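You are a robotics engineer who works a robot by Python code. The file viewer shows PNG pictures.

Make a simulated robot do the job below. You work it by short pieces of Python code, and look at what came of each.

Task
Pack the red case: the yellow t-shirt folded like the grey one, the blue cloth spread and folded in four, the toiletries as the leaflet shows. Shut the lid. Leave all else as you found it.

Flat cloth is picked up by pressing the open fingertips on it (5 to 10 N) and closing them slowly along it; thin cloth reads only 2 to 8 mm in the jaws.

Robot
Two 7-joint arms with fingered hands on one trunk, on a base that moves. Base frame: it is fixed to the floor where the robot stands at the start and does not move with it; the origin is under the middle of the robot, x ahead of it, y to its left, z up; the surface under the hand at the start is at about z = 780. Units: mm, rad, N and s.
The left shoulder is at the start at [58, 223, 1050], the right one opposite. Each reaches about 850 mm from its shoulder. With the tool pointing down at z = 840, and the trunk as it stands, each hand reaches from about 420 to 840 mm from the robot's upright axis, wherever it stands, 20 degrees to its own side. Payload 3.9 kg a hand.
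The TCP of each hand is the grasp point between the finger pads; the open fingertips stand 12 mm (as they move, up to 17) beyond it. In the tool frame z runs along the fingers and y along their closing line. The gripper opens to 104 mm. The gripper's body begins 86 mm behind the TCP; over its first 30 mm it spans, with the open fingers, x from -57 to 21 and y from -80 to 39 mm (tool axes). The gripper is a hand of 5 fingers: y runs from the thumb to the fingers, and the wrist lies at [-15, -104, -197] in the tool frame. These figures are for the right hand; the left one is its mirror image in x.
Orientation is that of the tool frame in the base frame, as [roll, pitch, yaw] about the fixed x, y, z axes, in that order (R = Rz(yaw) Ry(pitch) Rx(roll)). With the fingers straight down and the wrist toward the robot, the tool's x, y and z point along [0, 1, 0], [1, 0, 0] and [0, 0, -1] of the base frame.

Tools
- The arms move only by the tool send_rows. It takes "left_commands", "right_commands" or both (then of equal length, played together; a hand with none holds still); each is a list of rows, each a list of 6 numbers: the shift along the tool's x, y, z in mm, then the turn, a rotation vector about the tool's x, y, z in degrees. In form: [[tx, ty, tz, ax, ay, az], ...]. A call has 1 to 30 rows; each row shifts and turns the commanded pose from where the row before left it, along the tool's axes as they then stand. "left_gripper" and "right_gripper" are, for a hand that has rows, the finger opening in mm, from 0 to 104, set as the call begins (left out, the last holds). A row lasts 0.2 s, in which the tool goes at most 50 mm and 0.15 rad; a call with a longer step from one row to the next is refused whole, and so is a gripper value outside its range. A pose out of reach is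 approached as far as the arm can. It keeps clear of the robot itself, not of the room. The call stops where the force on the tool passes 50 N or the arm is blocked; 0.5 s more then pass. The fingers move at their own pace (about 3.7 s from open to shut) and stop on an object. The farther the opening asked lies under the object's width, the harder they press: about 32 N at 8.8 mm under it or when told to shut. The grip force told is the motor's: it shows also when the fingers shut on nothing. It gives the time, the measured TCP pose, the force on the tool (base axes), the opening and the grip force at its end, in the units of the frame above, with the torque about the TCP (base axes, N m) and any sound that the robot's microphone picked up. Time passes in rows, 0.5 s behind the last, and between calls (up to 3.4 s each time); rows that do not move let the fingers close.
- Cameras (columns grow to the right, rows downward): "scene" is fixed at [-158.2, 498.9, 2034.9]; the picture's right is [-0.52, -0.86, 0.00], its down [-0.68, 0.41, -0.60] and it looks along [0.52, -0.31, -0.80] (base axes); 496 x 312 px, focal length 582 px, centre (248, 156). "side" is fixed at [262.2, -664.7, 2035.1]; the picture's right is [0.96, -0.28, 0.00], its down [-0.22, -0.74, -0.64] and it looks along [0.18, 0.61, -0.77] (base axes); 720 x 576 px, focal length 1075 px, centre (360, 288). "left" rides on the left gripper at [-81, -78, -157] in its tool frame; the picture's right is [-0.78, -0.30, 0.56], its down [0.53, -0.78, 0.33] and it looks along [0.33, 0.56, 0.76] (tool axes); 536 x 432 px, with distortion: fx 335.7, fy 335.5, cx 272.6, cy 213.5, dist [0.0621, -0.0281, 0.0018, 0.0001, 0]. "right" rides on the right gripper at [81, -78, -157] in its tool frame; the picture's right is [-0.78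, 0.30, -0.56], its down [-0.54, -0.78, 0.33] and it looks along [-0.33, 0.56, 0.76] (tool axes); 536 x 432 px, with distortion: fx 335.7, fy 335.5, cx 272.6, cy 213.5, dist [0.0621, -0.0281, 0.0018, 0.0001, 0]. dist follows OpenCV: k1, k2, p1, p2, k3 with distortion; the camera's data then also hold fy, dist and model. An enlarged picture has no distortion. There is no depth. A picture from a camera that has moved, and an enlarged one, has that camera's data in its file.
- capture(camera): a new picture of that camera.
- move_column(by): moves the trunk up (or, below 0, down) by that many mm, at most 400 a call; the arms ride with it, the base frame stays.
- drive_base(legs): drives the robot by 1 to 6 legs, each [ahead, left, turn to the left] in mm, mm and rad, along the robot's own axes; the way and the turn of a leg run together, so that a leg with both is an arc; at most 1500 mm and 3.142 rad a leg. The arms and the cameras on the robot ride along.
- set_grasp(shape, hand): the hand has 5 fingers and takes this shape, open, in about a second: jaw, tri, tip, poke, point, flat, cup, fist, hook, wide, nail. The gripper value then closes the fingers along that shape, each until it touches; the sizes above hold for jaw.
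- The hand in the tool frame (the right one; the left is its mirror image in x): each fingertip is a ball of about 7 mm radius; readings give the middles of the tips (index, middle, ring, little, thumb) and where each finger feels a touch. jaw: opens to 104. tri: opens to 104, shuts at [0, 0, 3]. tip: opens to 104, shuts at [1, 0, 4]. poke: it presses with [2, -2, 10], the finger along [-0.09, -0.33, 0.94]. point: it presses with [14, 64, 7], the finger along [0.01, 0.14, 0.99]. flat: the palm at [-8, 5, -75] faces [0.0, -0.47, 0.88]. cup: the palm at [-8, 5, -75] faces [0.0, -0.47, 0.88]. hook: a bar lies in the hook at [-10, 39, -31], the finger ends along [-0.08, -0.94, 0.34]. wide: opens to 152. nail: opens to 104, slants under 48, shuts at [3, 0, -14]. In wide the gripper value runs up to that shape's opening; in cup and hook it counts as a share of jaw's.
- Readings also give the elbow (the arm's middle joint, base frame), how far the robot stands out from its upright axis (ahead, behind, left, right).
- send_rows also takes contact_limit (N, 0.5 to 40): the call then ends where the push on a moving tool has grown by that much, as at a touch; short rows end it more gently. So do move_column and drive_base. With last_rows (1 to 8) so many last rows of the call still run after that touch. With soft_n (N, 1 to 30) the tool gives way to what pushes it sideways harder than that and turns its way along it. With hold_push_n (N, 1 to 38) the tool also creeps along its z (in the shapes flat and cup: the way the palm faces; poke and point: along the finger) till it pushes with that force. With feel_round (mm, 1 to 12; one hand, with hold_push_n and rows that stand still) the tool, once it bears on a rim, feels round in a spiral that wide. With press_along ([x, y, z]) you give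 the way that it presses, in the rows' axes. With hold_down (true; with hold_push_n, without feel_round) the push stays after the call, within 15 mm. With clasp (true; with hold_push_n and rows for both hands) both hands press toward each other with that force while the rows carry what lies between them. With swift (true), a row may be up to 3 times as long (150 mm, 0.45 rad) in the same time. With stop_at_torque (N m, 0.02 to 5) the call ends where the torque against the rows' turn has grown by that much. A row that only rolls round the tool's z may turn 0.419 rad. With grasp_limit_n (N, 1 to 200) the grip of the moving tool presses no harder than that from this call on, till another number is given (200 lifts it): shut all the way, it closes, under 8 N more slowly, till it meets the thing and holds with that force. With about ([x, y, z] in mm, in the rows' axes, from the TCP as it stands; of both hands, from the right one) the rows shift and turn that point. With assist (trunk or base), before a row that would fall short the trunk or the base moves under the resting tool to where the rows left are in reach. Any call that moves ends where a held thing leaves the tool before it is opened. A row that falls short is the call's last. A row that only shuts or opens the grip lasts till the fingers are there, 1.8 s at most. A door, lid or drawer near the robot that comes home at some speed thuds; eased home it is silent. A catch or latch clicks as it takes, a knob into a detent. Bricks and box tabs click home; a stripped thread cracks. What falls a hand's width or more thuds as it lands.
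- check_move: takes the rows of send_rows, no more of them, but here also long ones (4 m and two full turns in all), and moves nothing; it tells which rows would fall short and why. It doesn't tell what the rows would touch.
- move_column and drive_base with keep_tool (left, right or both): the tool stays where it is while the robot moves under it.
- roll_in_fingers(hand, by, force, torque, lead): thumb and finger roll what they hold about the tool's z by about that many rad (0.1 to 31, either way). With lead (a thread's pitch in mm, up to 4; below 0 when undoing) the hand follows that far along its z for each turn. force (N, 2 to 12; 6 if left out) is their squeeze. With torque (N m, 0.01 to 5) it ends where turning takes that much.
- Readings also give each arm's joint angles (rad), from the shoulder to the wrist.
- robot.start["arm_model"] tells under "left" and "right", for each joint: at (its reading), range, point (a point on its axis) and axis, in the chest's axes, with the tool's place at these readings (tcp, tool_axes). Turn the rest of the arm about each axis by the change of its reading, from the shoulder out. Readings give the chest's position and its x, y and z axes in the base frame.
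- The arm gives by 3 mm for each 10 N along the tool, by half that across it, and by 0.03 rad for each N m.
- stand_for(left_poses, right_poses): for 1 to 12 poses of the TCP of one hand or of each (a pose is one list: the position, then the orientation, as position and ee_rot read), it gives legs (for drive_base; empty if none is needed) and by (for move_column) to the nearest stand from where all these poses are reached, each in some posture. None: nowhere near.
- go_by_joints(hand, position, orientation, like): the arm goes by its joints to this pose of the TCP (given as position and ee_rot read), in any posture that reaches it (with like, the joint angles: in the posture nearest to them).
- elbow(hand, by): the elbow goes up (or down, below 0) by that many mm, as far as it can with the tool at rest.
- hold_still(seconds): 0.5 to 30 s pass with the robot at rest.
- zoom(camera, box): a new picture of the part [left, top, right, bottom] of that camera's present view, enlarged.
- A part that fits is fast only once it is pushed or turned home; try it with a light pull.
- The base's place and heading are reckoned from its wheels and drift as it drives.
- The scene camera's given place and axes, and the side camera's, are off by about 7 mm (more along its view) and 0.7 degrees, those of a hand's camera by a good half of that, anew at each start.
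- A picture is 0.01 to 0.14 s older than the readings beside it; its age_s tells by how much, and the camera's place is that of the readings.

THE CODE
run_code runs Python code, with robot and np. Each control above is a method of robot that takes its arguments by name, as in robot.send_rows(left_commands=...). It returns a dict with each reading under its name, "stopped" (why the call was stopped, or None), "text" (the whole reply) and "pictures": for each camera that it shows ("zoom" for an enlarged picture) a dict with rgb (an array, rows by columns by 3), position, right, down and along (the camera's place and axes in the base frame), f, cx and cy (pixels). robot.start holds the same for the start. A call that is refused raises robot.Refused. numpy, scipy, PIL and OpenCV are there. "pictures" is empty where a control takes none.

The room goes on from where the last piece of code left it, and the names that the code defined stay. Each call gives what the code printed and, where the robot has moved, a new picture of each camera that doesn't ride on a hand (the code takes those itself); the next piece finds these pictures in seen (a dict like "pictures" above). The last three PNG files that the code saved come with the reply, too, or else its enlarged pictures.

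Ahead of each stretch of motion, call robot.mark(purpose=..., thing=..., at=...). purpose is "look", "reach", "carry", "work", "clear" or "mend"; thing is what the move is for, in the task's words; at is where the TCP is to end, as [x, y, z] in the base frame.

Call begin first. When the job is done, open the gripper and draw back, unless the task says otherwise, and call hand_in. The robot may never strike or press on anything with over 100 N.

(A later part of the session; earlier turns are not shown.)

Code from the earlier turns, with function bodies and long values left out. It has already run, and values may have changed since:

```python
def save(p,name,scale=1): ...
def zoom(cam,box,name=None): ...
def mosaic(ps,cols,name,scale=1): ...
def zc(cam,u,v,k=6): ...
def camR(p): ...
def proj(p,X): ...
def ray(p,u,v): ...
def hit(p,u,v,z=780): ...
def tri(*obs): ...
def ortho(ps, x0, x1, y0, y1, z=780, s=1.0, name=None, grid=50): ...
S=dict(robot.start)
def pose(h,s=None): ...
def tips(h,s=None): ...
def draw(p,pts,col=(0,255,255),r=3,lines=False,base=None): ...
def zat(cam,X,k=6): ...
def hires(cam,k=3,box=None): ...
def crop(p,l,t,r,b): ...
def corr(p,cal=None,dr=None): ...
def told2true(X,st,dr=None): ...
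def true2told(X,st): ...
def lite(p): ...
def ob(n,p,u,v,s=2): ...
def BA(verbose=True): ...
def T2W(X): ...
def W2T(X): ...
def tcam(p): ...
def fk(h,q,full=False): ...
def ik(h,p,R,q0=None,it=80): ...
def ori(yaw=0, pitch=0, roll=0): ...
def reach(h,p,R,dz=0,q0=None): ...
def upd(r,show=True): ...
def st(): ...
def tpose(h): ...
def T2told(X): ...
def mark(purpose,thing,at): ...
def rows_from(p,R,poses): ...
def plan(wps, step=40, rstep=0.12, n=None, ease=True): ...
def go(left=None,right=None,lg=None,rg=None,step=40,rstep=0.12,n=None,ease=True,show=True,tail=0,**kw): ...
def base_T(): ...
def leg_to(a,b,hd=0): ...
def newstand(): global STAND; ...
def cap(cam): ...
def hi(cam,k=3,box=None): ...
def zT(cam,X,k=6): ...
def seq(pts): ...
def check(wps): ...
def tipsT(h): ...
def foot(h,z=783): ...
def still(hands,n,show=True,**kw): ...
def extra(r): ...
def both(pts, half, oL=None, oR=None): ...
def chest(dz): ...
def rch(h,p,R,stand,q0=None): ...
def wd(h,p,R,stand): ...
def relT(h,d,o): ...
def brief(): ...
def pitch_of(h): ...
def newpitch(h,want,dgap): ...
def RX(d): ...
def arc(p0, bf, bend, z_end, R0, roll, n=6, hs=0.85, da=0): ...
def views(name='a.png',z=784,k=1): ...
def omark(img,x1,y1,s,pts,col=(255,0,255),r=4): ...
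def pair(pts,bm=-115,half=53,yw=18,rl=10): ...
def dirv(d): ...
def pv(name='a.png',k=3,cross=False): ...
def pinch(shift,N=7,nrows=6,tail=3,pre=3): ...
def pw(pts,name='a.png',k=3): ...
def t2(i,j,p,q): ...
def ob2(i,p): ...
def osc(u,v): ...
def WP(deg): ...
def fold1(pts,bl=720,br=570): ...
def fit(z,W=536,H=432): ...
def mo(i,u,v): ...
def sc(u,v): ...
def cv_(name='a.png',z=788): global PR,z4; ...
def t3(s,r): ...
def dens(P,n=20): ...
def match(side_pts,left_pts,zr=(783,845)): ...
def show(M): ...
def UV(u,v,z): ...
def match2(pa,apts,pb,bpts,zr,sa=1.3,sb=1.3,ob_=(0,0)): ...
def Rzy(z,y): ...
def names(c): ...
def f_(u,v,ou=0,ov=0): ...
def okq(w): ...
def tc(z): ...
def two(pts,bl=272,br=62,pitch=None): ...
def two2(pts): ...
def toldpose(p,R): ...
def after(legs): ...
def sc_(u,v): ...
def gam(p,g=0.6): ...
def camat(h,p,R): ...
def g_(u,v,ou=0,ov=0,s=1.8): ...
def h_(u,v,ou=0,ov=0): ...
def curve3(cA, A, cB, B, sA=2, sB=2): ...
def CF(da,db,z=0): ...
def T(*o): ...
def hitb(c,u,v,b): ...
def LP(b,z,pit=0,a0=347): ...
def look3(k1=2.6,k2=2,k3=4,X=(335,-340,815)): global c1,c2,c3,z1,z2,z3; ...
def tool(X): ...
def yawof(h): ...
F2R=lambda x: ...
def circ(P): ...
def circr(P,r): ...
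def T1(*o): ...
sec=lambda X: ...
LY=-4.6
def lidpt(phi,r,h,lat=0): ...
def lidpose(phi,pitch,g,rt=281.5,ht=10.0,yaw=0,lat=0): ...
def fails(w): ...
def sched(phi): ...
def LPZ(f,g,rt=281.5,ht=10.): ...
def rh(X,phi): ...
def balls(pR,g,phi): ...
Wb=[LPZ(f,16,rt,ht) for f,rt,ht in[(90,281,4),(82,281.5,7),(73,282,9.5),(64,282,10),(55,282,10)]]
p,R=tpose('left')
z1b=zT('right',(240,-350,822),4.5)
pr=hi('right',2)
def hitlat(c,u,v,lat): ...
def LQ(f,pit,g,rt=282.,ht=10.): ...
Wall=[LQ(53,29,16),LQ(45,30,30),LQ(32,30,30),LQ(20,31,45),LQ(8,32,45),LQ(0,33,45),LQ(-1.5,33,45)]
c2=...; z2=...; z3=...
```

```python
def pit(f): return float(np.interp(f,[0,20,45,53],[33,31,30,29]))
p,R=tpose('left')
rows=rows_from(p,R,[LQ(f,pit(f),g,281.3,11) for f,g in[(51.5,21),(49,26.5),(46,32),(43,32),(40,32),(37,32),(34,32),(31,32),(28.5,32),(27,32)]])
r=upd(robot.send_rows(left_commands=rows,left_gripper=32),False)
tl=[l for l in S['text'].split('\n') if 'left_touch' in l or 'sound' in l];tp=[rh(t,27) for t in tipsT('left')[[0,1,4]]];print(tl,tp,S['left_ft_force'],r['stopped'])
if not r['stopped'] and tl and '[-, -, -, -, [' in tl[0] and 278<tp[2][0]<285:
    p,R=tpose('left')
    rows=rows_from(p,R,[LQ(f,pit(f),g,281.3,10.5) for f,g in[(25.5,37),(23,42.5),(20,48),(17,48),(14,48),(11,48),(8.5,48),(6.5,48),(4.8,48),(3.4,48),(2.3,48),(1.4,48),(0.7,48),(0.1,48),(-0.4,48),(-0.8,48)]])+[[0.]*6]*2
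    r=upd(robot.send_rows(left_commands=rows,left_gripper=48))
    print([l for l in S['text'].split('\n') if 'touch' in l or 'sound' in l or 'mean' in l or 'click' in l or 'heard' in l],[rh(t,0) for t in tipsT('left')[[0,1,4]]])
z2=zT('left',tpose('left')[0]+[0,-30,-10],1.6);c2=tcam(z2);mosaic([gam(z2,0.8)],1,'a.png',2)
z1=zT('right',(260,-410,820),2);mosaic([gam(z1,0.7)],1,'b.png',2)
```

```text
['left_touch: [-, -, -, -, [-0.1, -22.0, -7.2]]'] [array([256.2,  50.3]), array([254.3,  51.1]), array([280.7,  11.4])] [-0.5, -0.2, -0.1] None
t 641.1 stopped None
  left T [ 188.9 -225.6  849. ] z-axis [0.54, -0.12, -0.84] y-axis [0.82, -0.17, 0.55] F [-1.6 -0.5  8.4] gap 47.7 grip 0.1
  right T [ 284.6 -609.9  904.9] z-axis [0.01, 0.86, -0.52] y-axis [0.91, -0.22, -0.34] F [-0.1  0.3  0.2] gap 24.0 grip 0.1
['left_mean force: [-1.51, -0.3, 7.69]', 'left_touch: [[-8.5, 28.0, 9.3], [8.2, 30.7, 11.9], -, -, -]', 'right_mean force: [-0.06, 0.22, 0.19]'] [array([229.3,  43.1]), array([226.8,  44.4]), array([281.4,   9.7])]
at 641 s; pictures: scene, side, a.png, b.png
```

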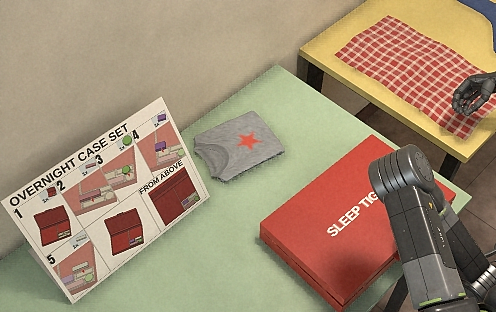

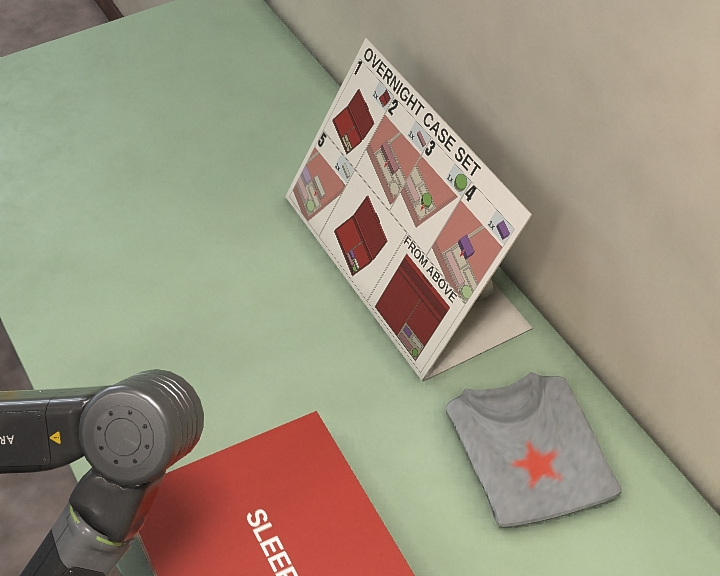

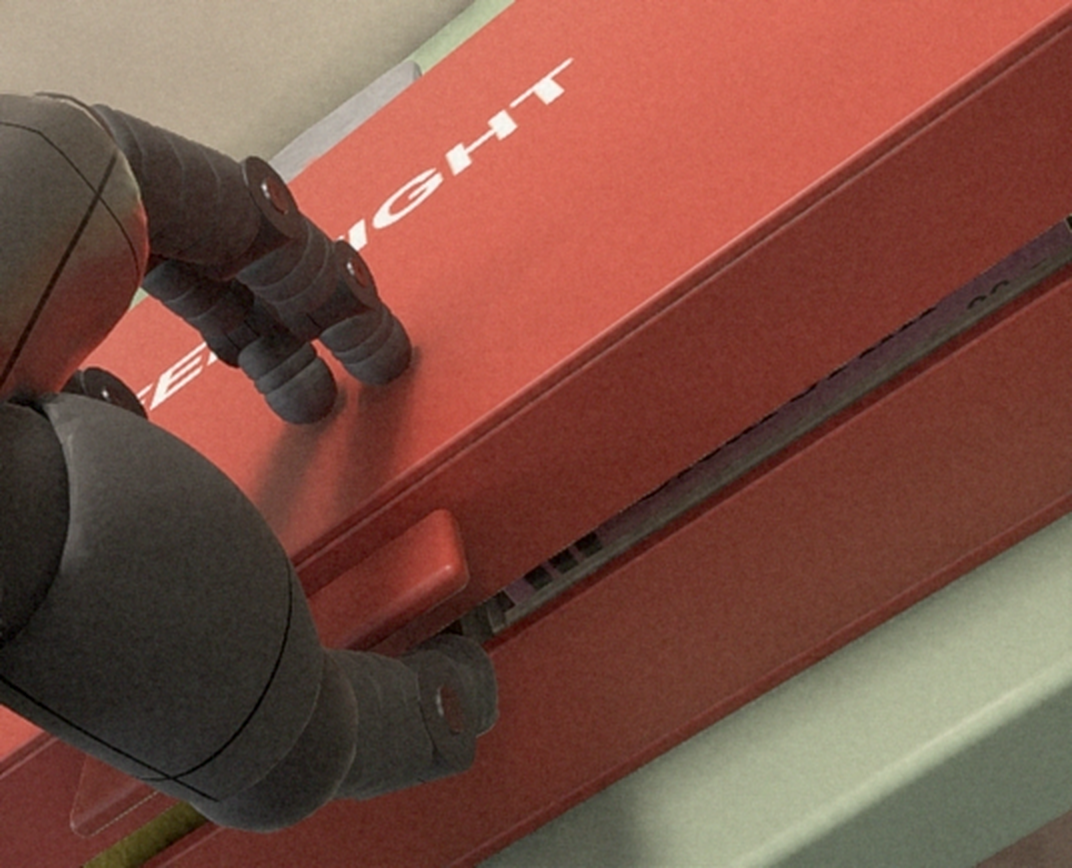

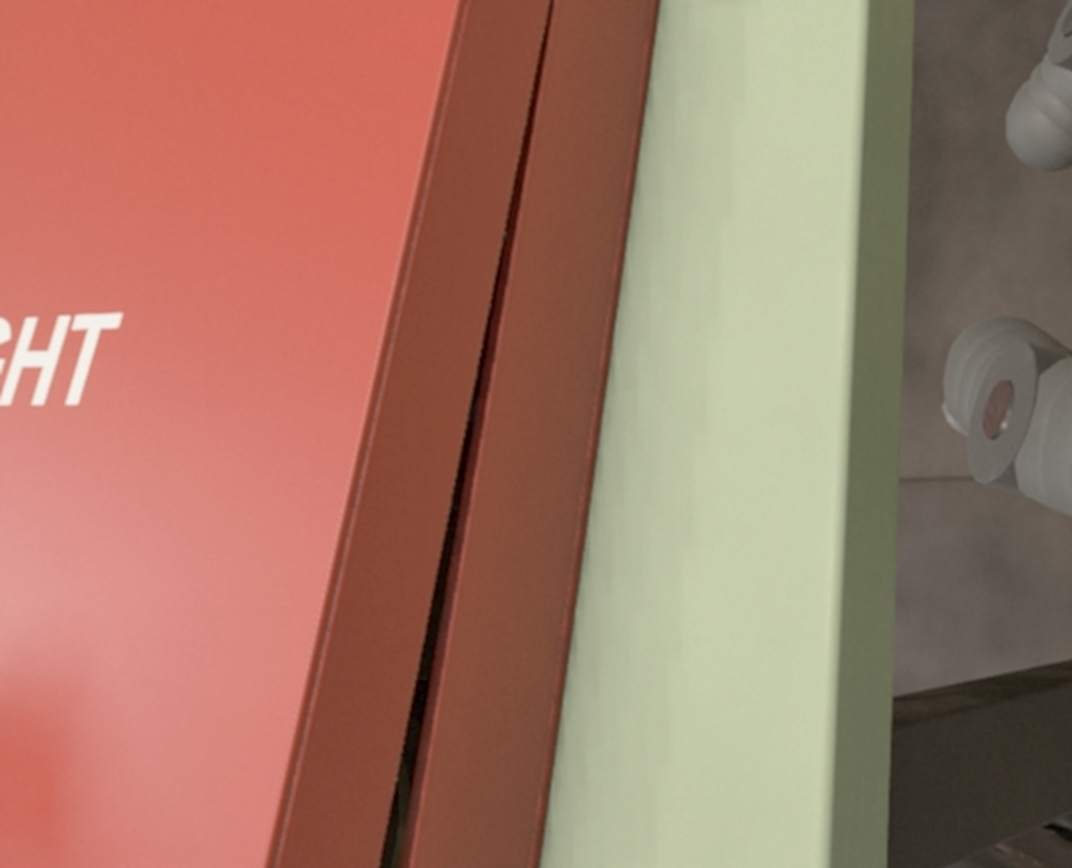

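```python
zs=zT('scene',(300,-5,820),4);mosaic([gam(zs,0.7)],1,'a.png',2)
zs2=zT('scene',(180,-70,825),6);mosaic([gam(zs2,0.6)],1,'b.png',2)
pl=hi('left',2);mosaic([gam(pl,0.6)],1,'c.png',1)
print(S['text'])
```

```text
t: 641.1
left_position: [212.9, -196.4, 849.0]
left_ee_rot: [2.559, 0.003, 1.572]
left_ft_force: [-1.6, -0.5, 8.4]
left_mean force: [-1.51, -0.3, 7.69]
left_ft_torque: [0.05, -0.24, 0.02]
left_finger_gap: 47.7
left_gripper_force: 0.1
left_shape: tri
left_fingertips: [[-9.0, 31.5, 5.1], [8.5, 32.4, 4.1], [24.8, -7.3, -54.7], [35.9, -7.7, -61.9], [0.0, -31.8, 3.4]]
left_touch: [[-8.5, 28.0, 9.3], [8.2, 30.7, 11.9], -, -, -]
left_joint angles: [1.963, -0.204, -2.304, 2.375, 0.789, -2.026, 2.869]
left_elbow: [218.0, -89.0, 1165.0]
right_position: [388.1, -551.6, 904.9]
right_ee_rot: [-2.556, -0.9, 1.069]
right_ft_force: [-0.1, 0.3, 0.2]
right_mean force: [-0.06, 0.22, 0.19]
right_ft_torque: [-0.07, 0.01, -0.01]
right_finger_gap: 24.0
right_gripper_force: 0.1
right_shape: jaw
right_fingertips: [[6.0, 18.2, 3.8], [-11.0, 19.5, 4.1], [-28.7, 19.4, -0.4], [-42.2, 20.4, -13.4], [0.0, -17.7, 3.6]]
right_joint angles: [1.534, 0.925, -1.489, 1.021, -0.768, 1.122, -2.925]
right_elbow: [20.0, -679.0, 1060.0]
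left joints allow a turn about the tool's z of: [0.524, 0.0]
trunk travel left (down, up): [-210.0, 181.0]
robot x, y, heading: [-152.8, -169.5, -0.165]
stands out: [660.0, 410.0, 280.0, 540.0]
chest position: [-149.3, -174.5, 1095.0]
chest axes: [[0.9795, -0.1635, -0.1174], [0.1649, 0.9863, 0.0023], [0.1154, -0.0216, 0.9931]]
at 641 s; pictures: a.png, b.png, c.png
```

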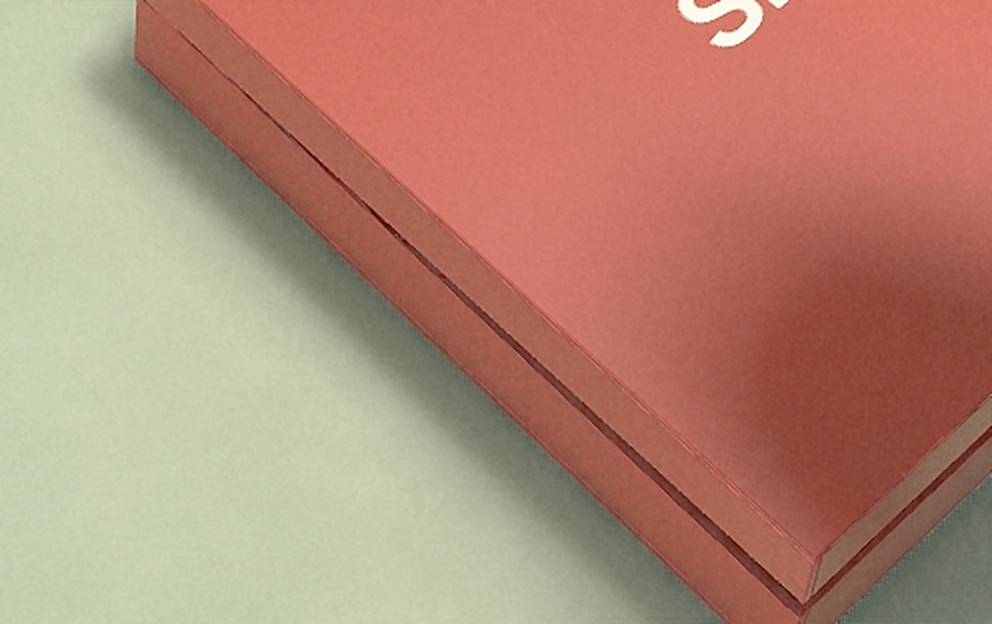

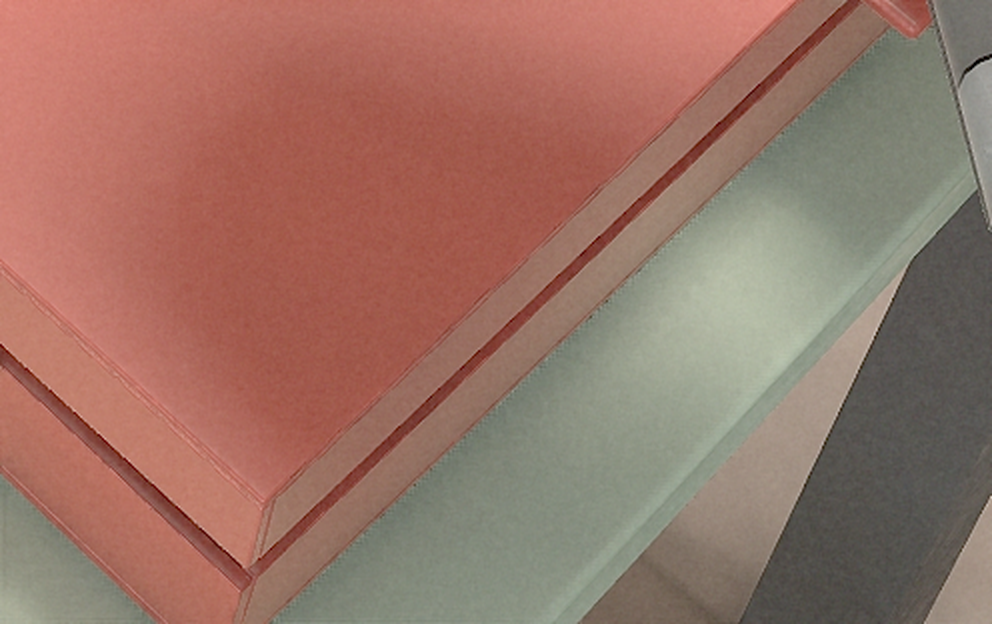

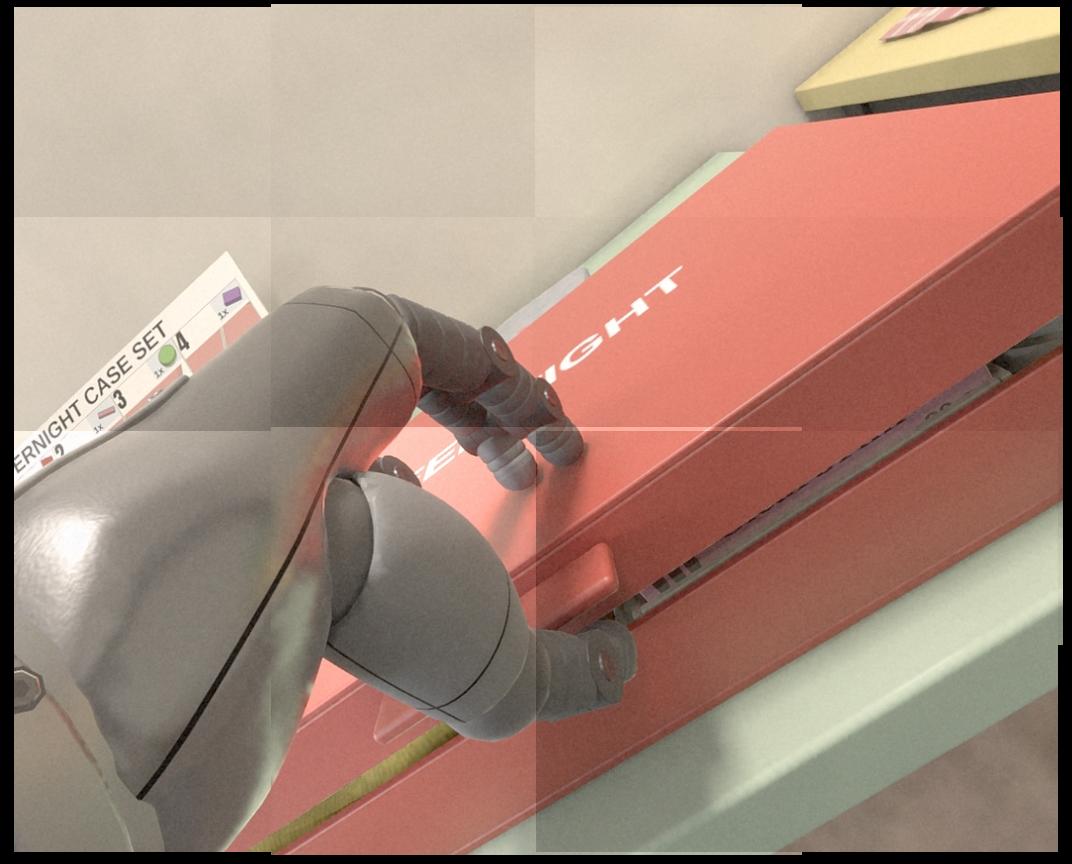

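```python
p,R=tpose('left')
piv=p+R@[0,31,10]
def pressp(dz,dp):
    Rn=ori(LY-8,33.2-dp,0)@ori(LY-8,33.2,0).T@R;return piv-[0,0,dz]-Rn@[0,31,10],Rn
print(fails({'left':[pressp(9,1.5),pressp(18,3)]}),fails({'left':[pressp(9,0),pressp(18,0)]}))
mark('work','lid',p-[0,0,7])
rows=rows_from(p,R,[pressp(1.5*k,0.25*k) for k in range(1,7)])+[[0.]*6]*2
r=upd(robot.send_rows(left_commands=rows,contact_limit=28))
print([l for l in S['text'].split('\n') if any(w in l for w in('touch','sound','mean','click','heard','stopped'))],[rh(t,0) for t in tipsT('left')[[0,1,4]]])
z2=zT('left',tpose('left')[0]+[0,-30,-10],1.6);c2=tcam(z2);mosaic([gam(z2,0.7)],1,'a.png',2)
```

```text
OK OK
t 642.9 stopped None
  left T [ 188.9 -225.2  842.4] z-axis [0.53, -0.12, -0.84] y-axis [0.82, -0.18, 0.54] F [-1.2  0.  11.5] gap 48.6 grip 0.0
  right T [ 284.6 -609.9  905.1] z-axis [0.01, 0.86, -0.52] y-axis [0.91, -0.22, -0.34] F [-0.1  0.3  0.6] gap 24.0 grip 0.1
['left_mean force: [-1.29, -0.04, 11.43]', 'left_touch: [-, [9.3, 30.9, 11.4], -, -, [0.4, -28.9, -10.8]]', 'right_mean force: [-0.11, 0.28, 0.59]', 'heard: click'] [array([230.2,  36.3]), array([226.6,  37.4]), array([281.7,   3.4])]
at 643 s; pictures: scene, side, a.png
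```

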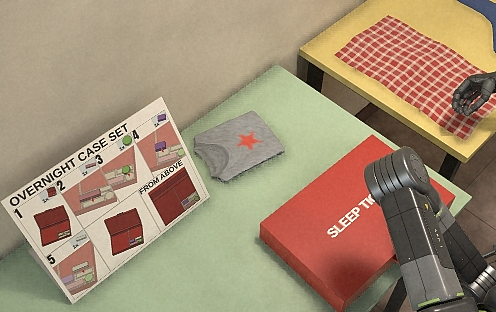

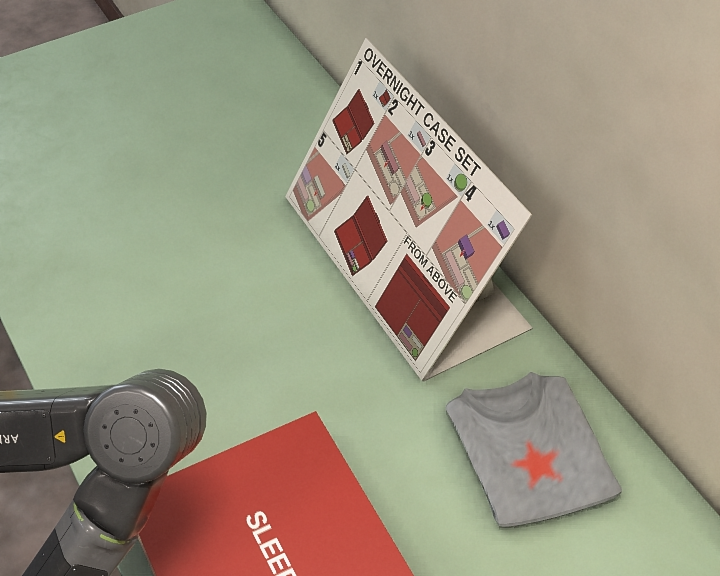

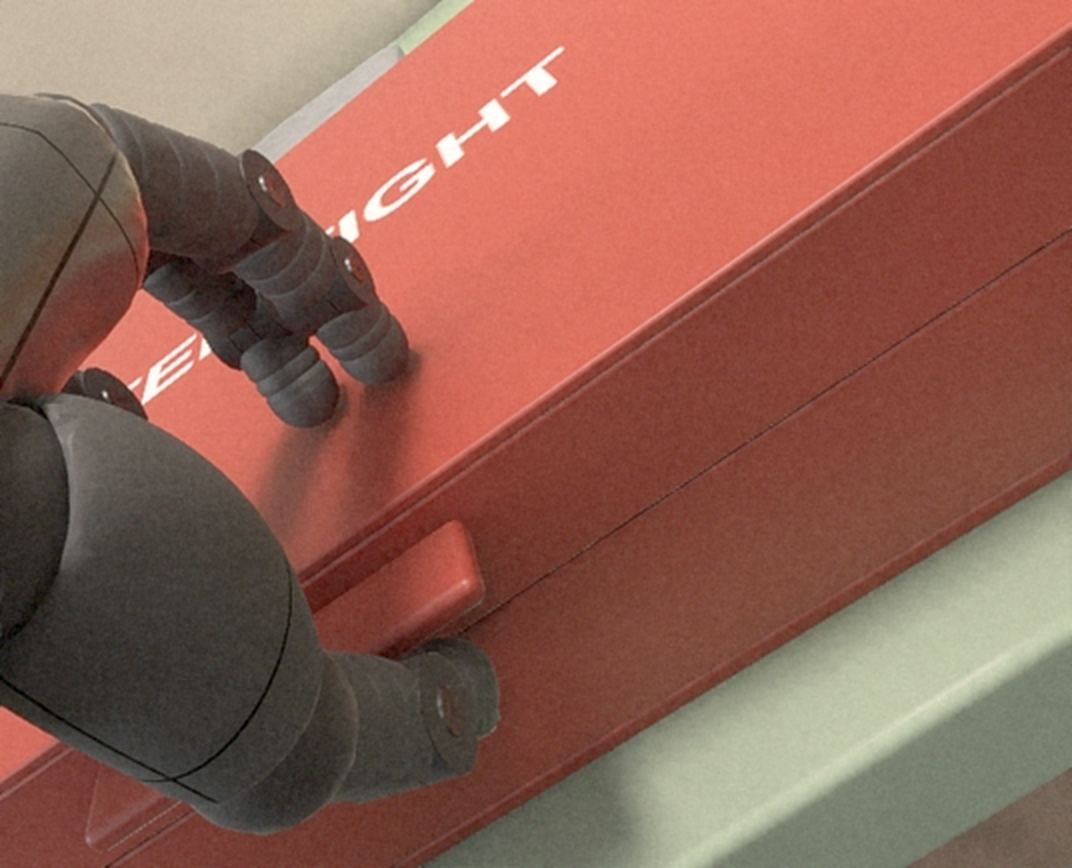

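```python
p,R=tpose('left');nh=-np.array([R[0,1],R[1,1],0]);nh/=np.linalg.norm(nh)
def Rp_(dp): return ori(LY-8,32-dp,0)@ori(LY-8,32,0).T@R
W1=[(p+nh*2.3+[0,0,1.2],Rp_(0)),(p+nh*4.7+[0,0,2.2],Rp_(0)),(p+nh*7+[0,0,3],Rp_(0)),(p+nh*9.5+[0,0,4],Rp_(0.5)),(p+nh*13+[0,0,8],Rp_(1.5))]
W2=[(p+nh*14+[0,-2,40],Rp_(7)),(np.array([200,-250,960.]),ori(-10,14,0)),(np.array([225,-260,1030.]),ori(-10,8,0))]
pr_,Rr_=tpose('right')
WR=[(pr_+[-10,-2,10],Rr_),(pr_+[-35,-6,35],Rr_),(pr_+[-65,-10,60],Rr_)]
print(fails({'left':W1+W2}),fails({'left':[W1[-1]]+W2,'right':[(pr_,Rr_)]+WR}))
if okq({'left':W1+W2}):
    mark('clear','lid',W2[-1][0])
    r=upd(robot.send_rows(left_commands=rows_from(p,R,W1),left_gripper=72))
    tp=[rh(t,0) for t in tipsT('left')[[0,1,4]]];tl=[l for l in S['text'].split('\n') if any(w in l for w in('touch','heard'))];print(tl,tp)
    if not tl and tp[2][0]>298:
        if okq({'left':W2,'right':WR}): go(left=W2,right=WR,lg=100,rg=100,step=25,tail=4)
        else: go(left=W2,lg=100,step=25,tail=4)
        print([l for l in S['text'].split('\n') if any(w in l for w in('touch','heard'))])
```

```text
OK OK
t 644.3 stopped None
  left T [ 176.8 -222.2  845.8] z-axis [0.49, -0.11, -0.87] y-axis [0.84, -0.19, 0.5] F [0.5 0.  0.2] gap 72.7 grip 0.2
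  right T [ 285.1 -609.9  905.4] z-axis [0.01, 0.86, -0.52] y-axis [0.91, -0.22, -0.34] F [0.1 0.4 0.2] gap 24.0 grip 0.0
[] [array([231.9,  45. ]), array([229.1,  44.2]), array([305.4,   2.5])]
t 647.1 stopped None
  left T [ 225.5 -259.6 1030.5] z-axis [0.14, -0.03, -0.99] y-axis [0.98, -0.17, 0.14] F [ 0.4 -0.3  0.1] gap 96.5 grip 0.1
  right T [ 220.  -620.6  964.6] z-axis [0.01, 0.86, -0.52] y-axis [0.91, -0.22, -0.34] F [0.  0.5 0.3] gap 95.6 grip 0.0
  rows 14 err {'left': [0.5, 0.4, 0.5], 'right': [0.3, -0.7, -0.5]}
[]
at 647 s; pictures: scene, side
```

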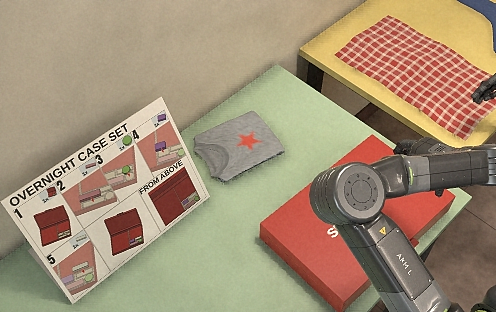

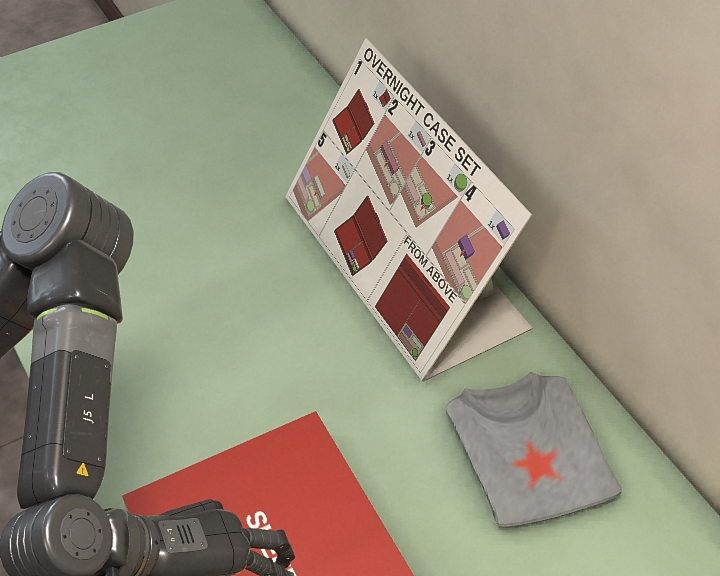

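```python
s0=robot.start['pictures'];a1=cap('scene');a2=cap('side')
mosaic([s0['scene'],a1],2,'a.png',1.5)
mosaic([s0['side'],a2],2,'b.png',1)
z1=zT('right',(280,-410,820),1.8);zs=zT('scene',(260,-20,815),3.5)
mosaic([gam(z1,0.7),gam(zs,0.7)],2,'c.png',1.4)
cc=tcam(a1);print('case front-left top',hit(tcam(zs),*proj(tcam(zs),np.array([180,2,849.])),849).round(0))
```

```text
case front-left top [180.   2. 849.]
at 647 s; pictures: a.png, b.png, c.png
```

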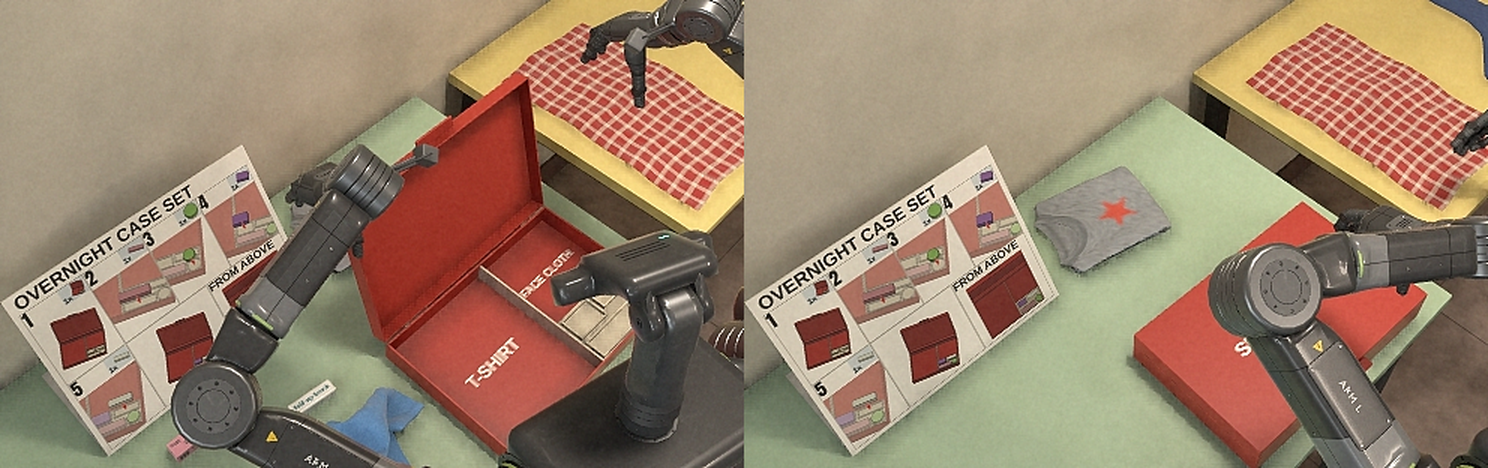

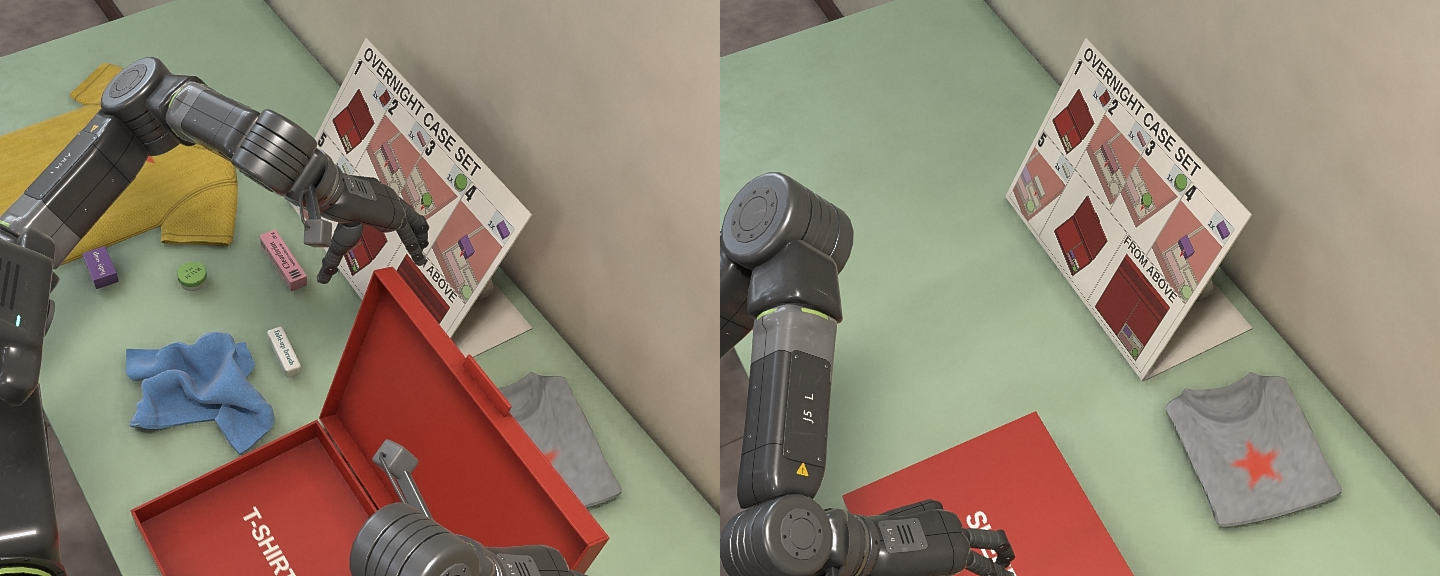

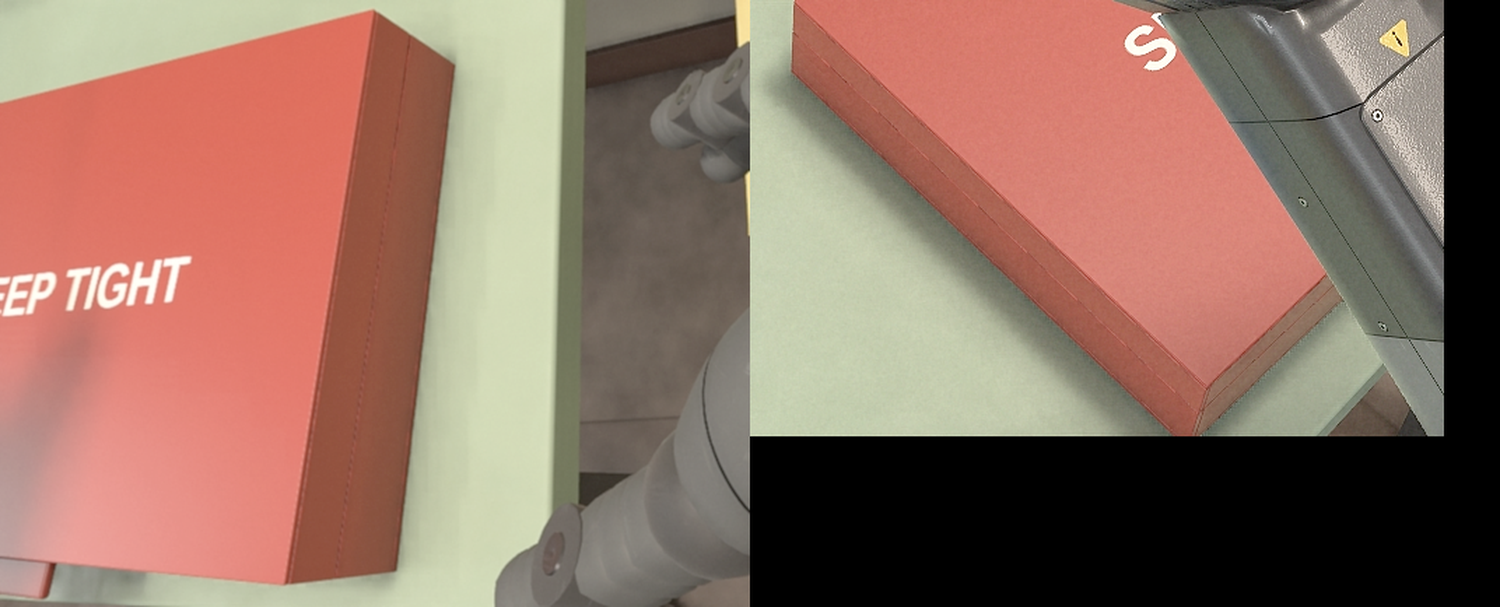

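Request:
hand_in()

```text
Handed in.
```

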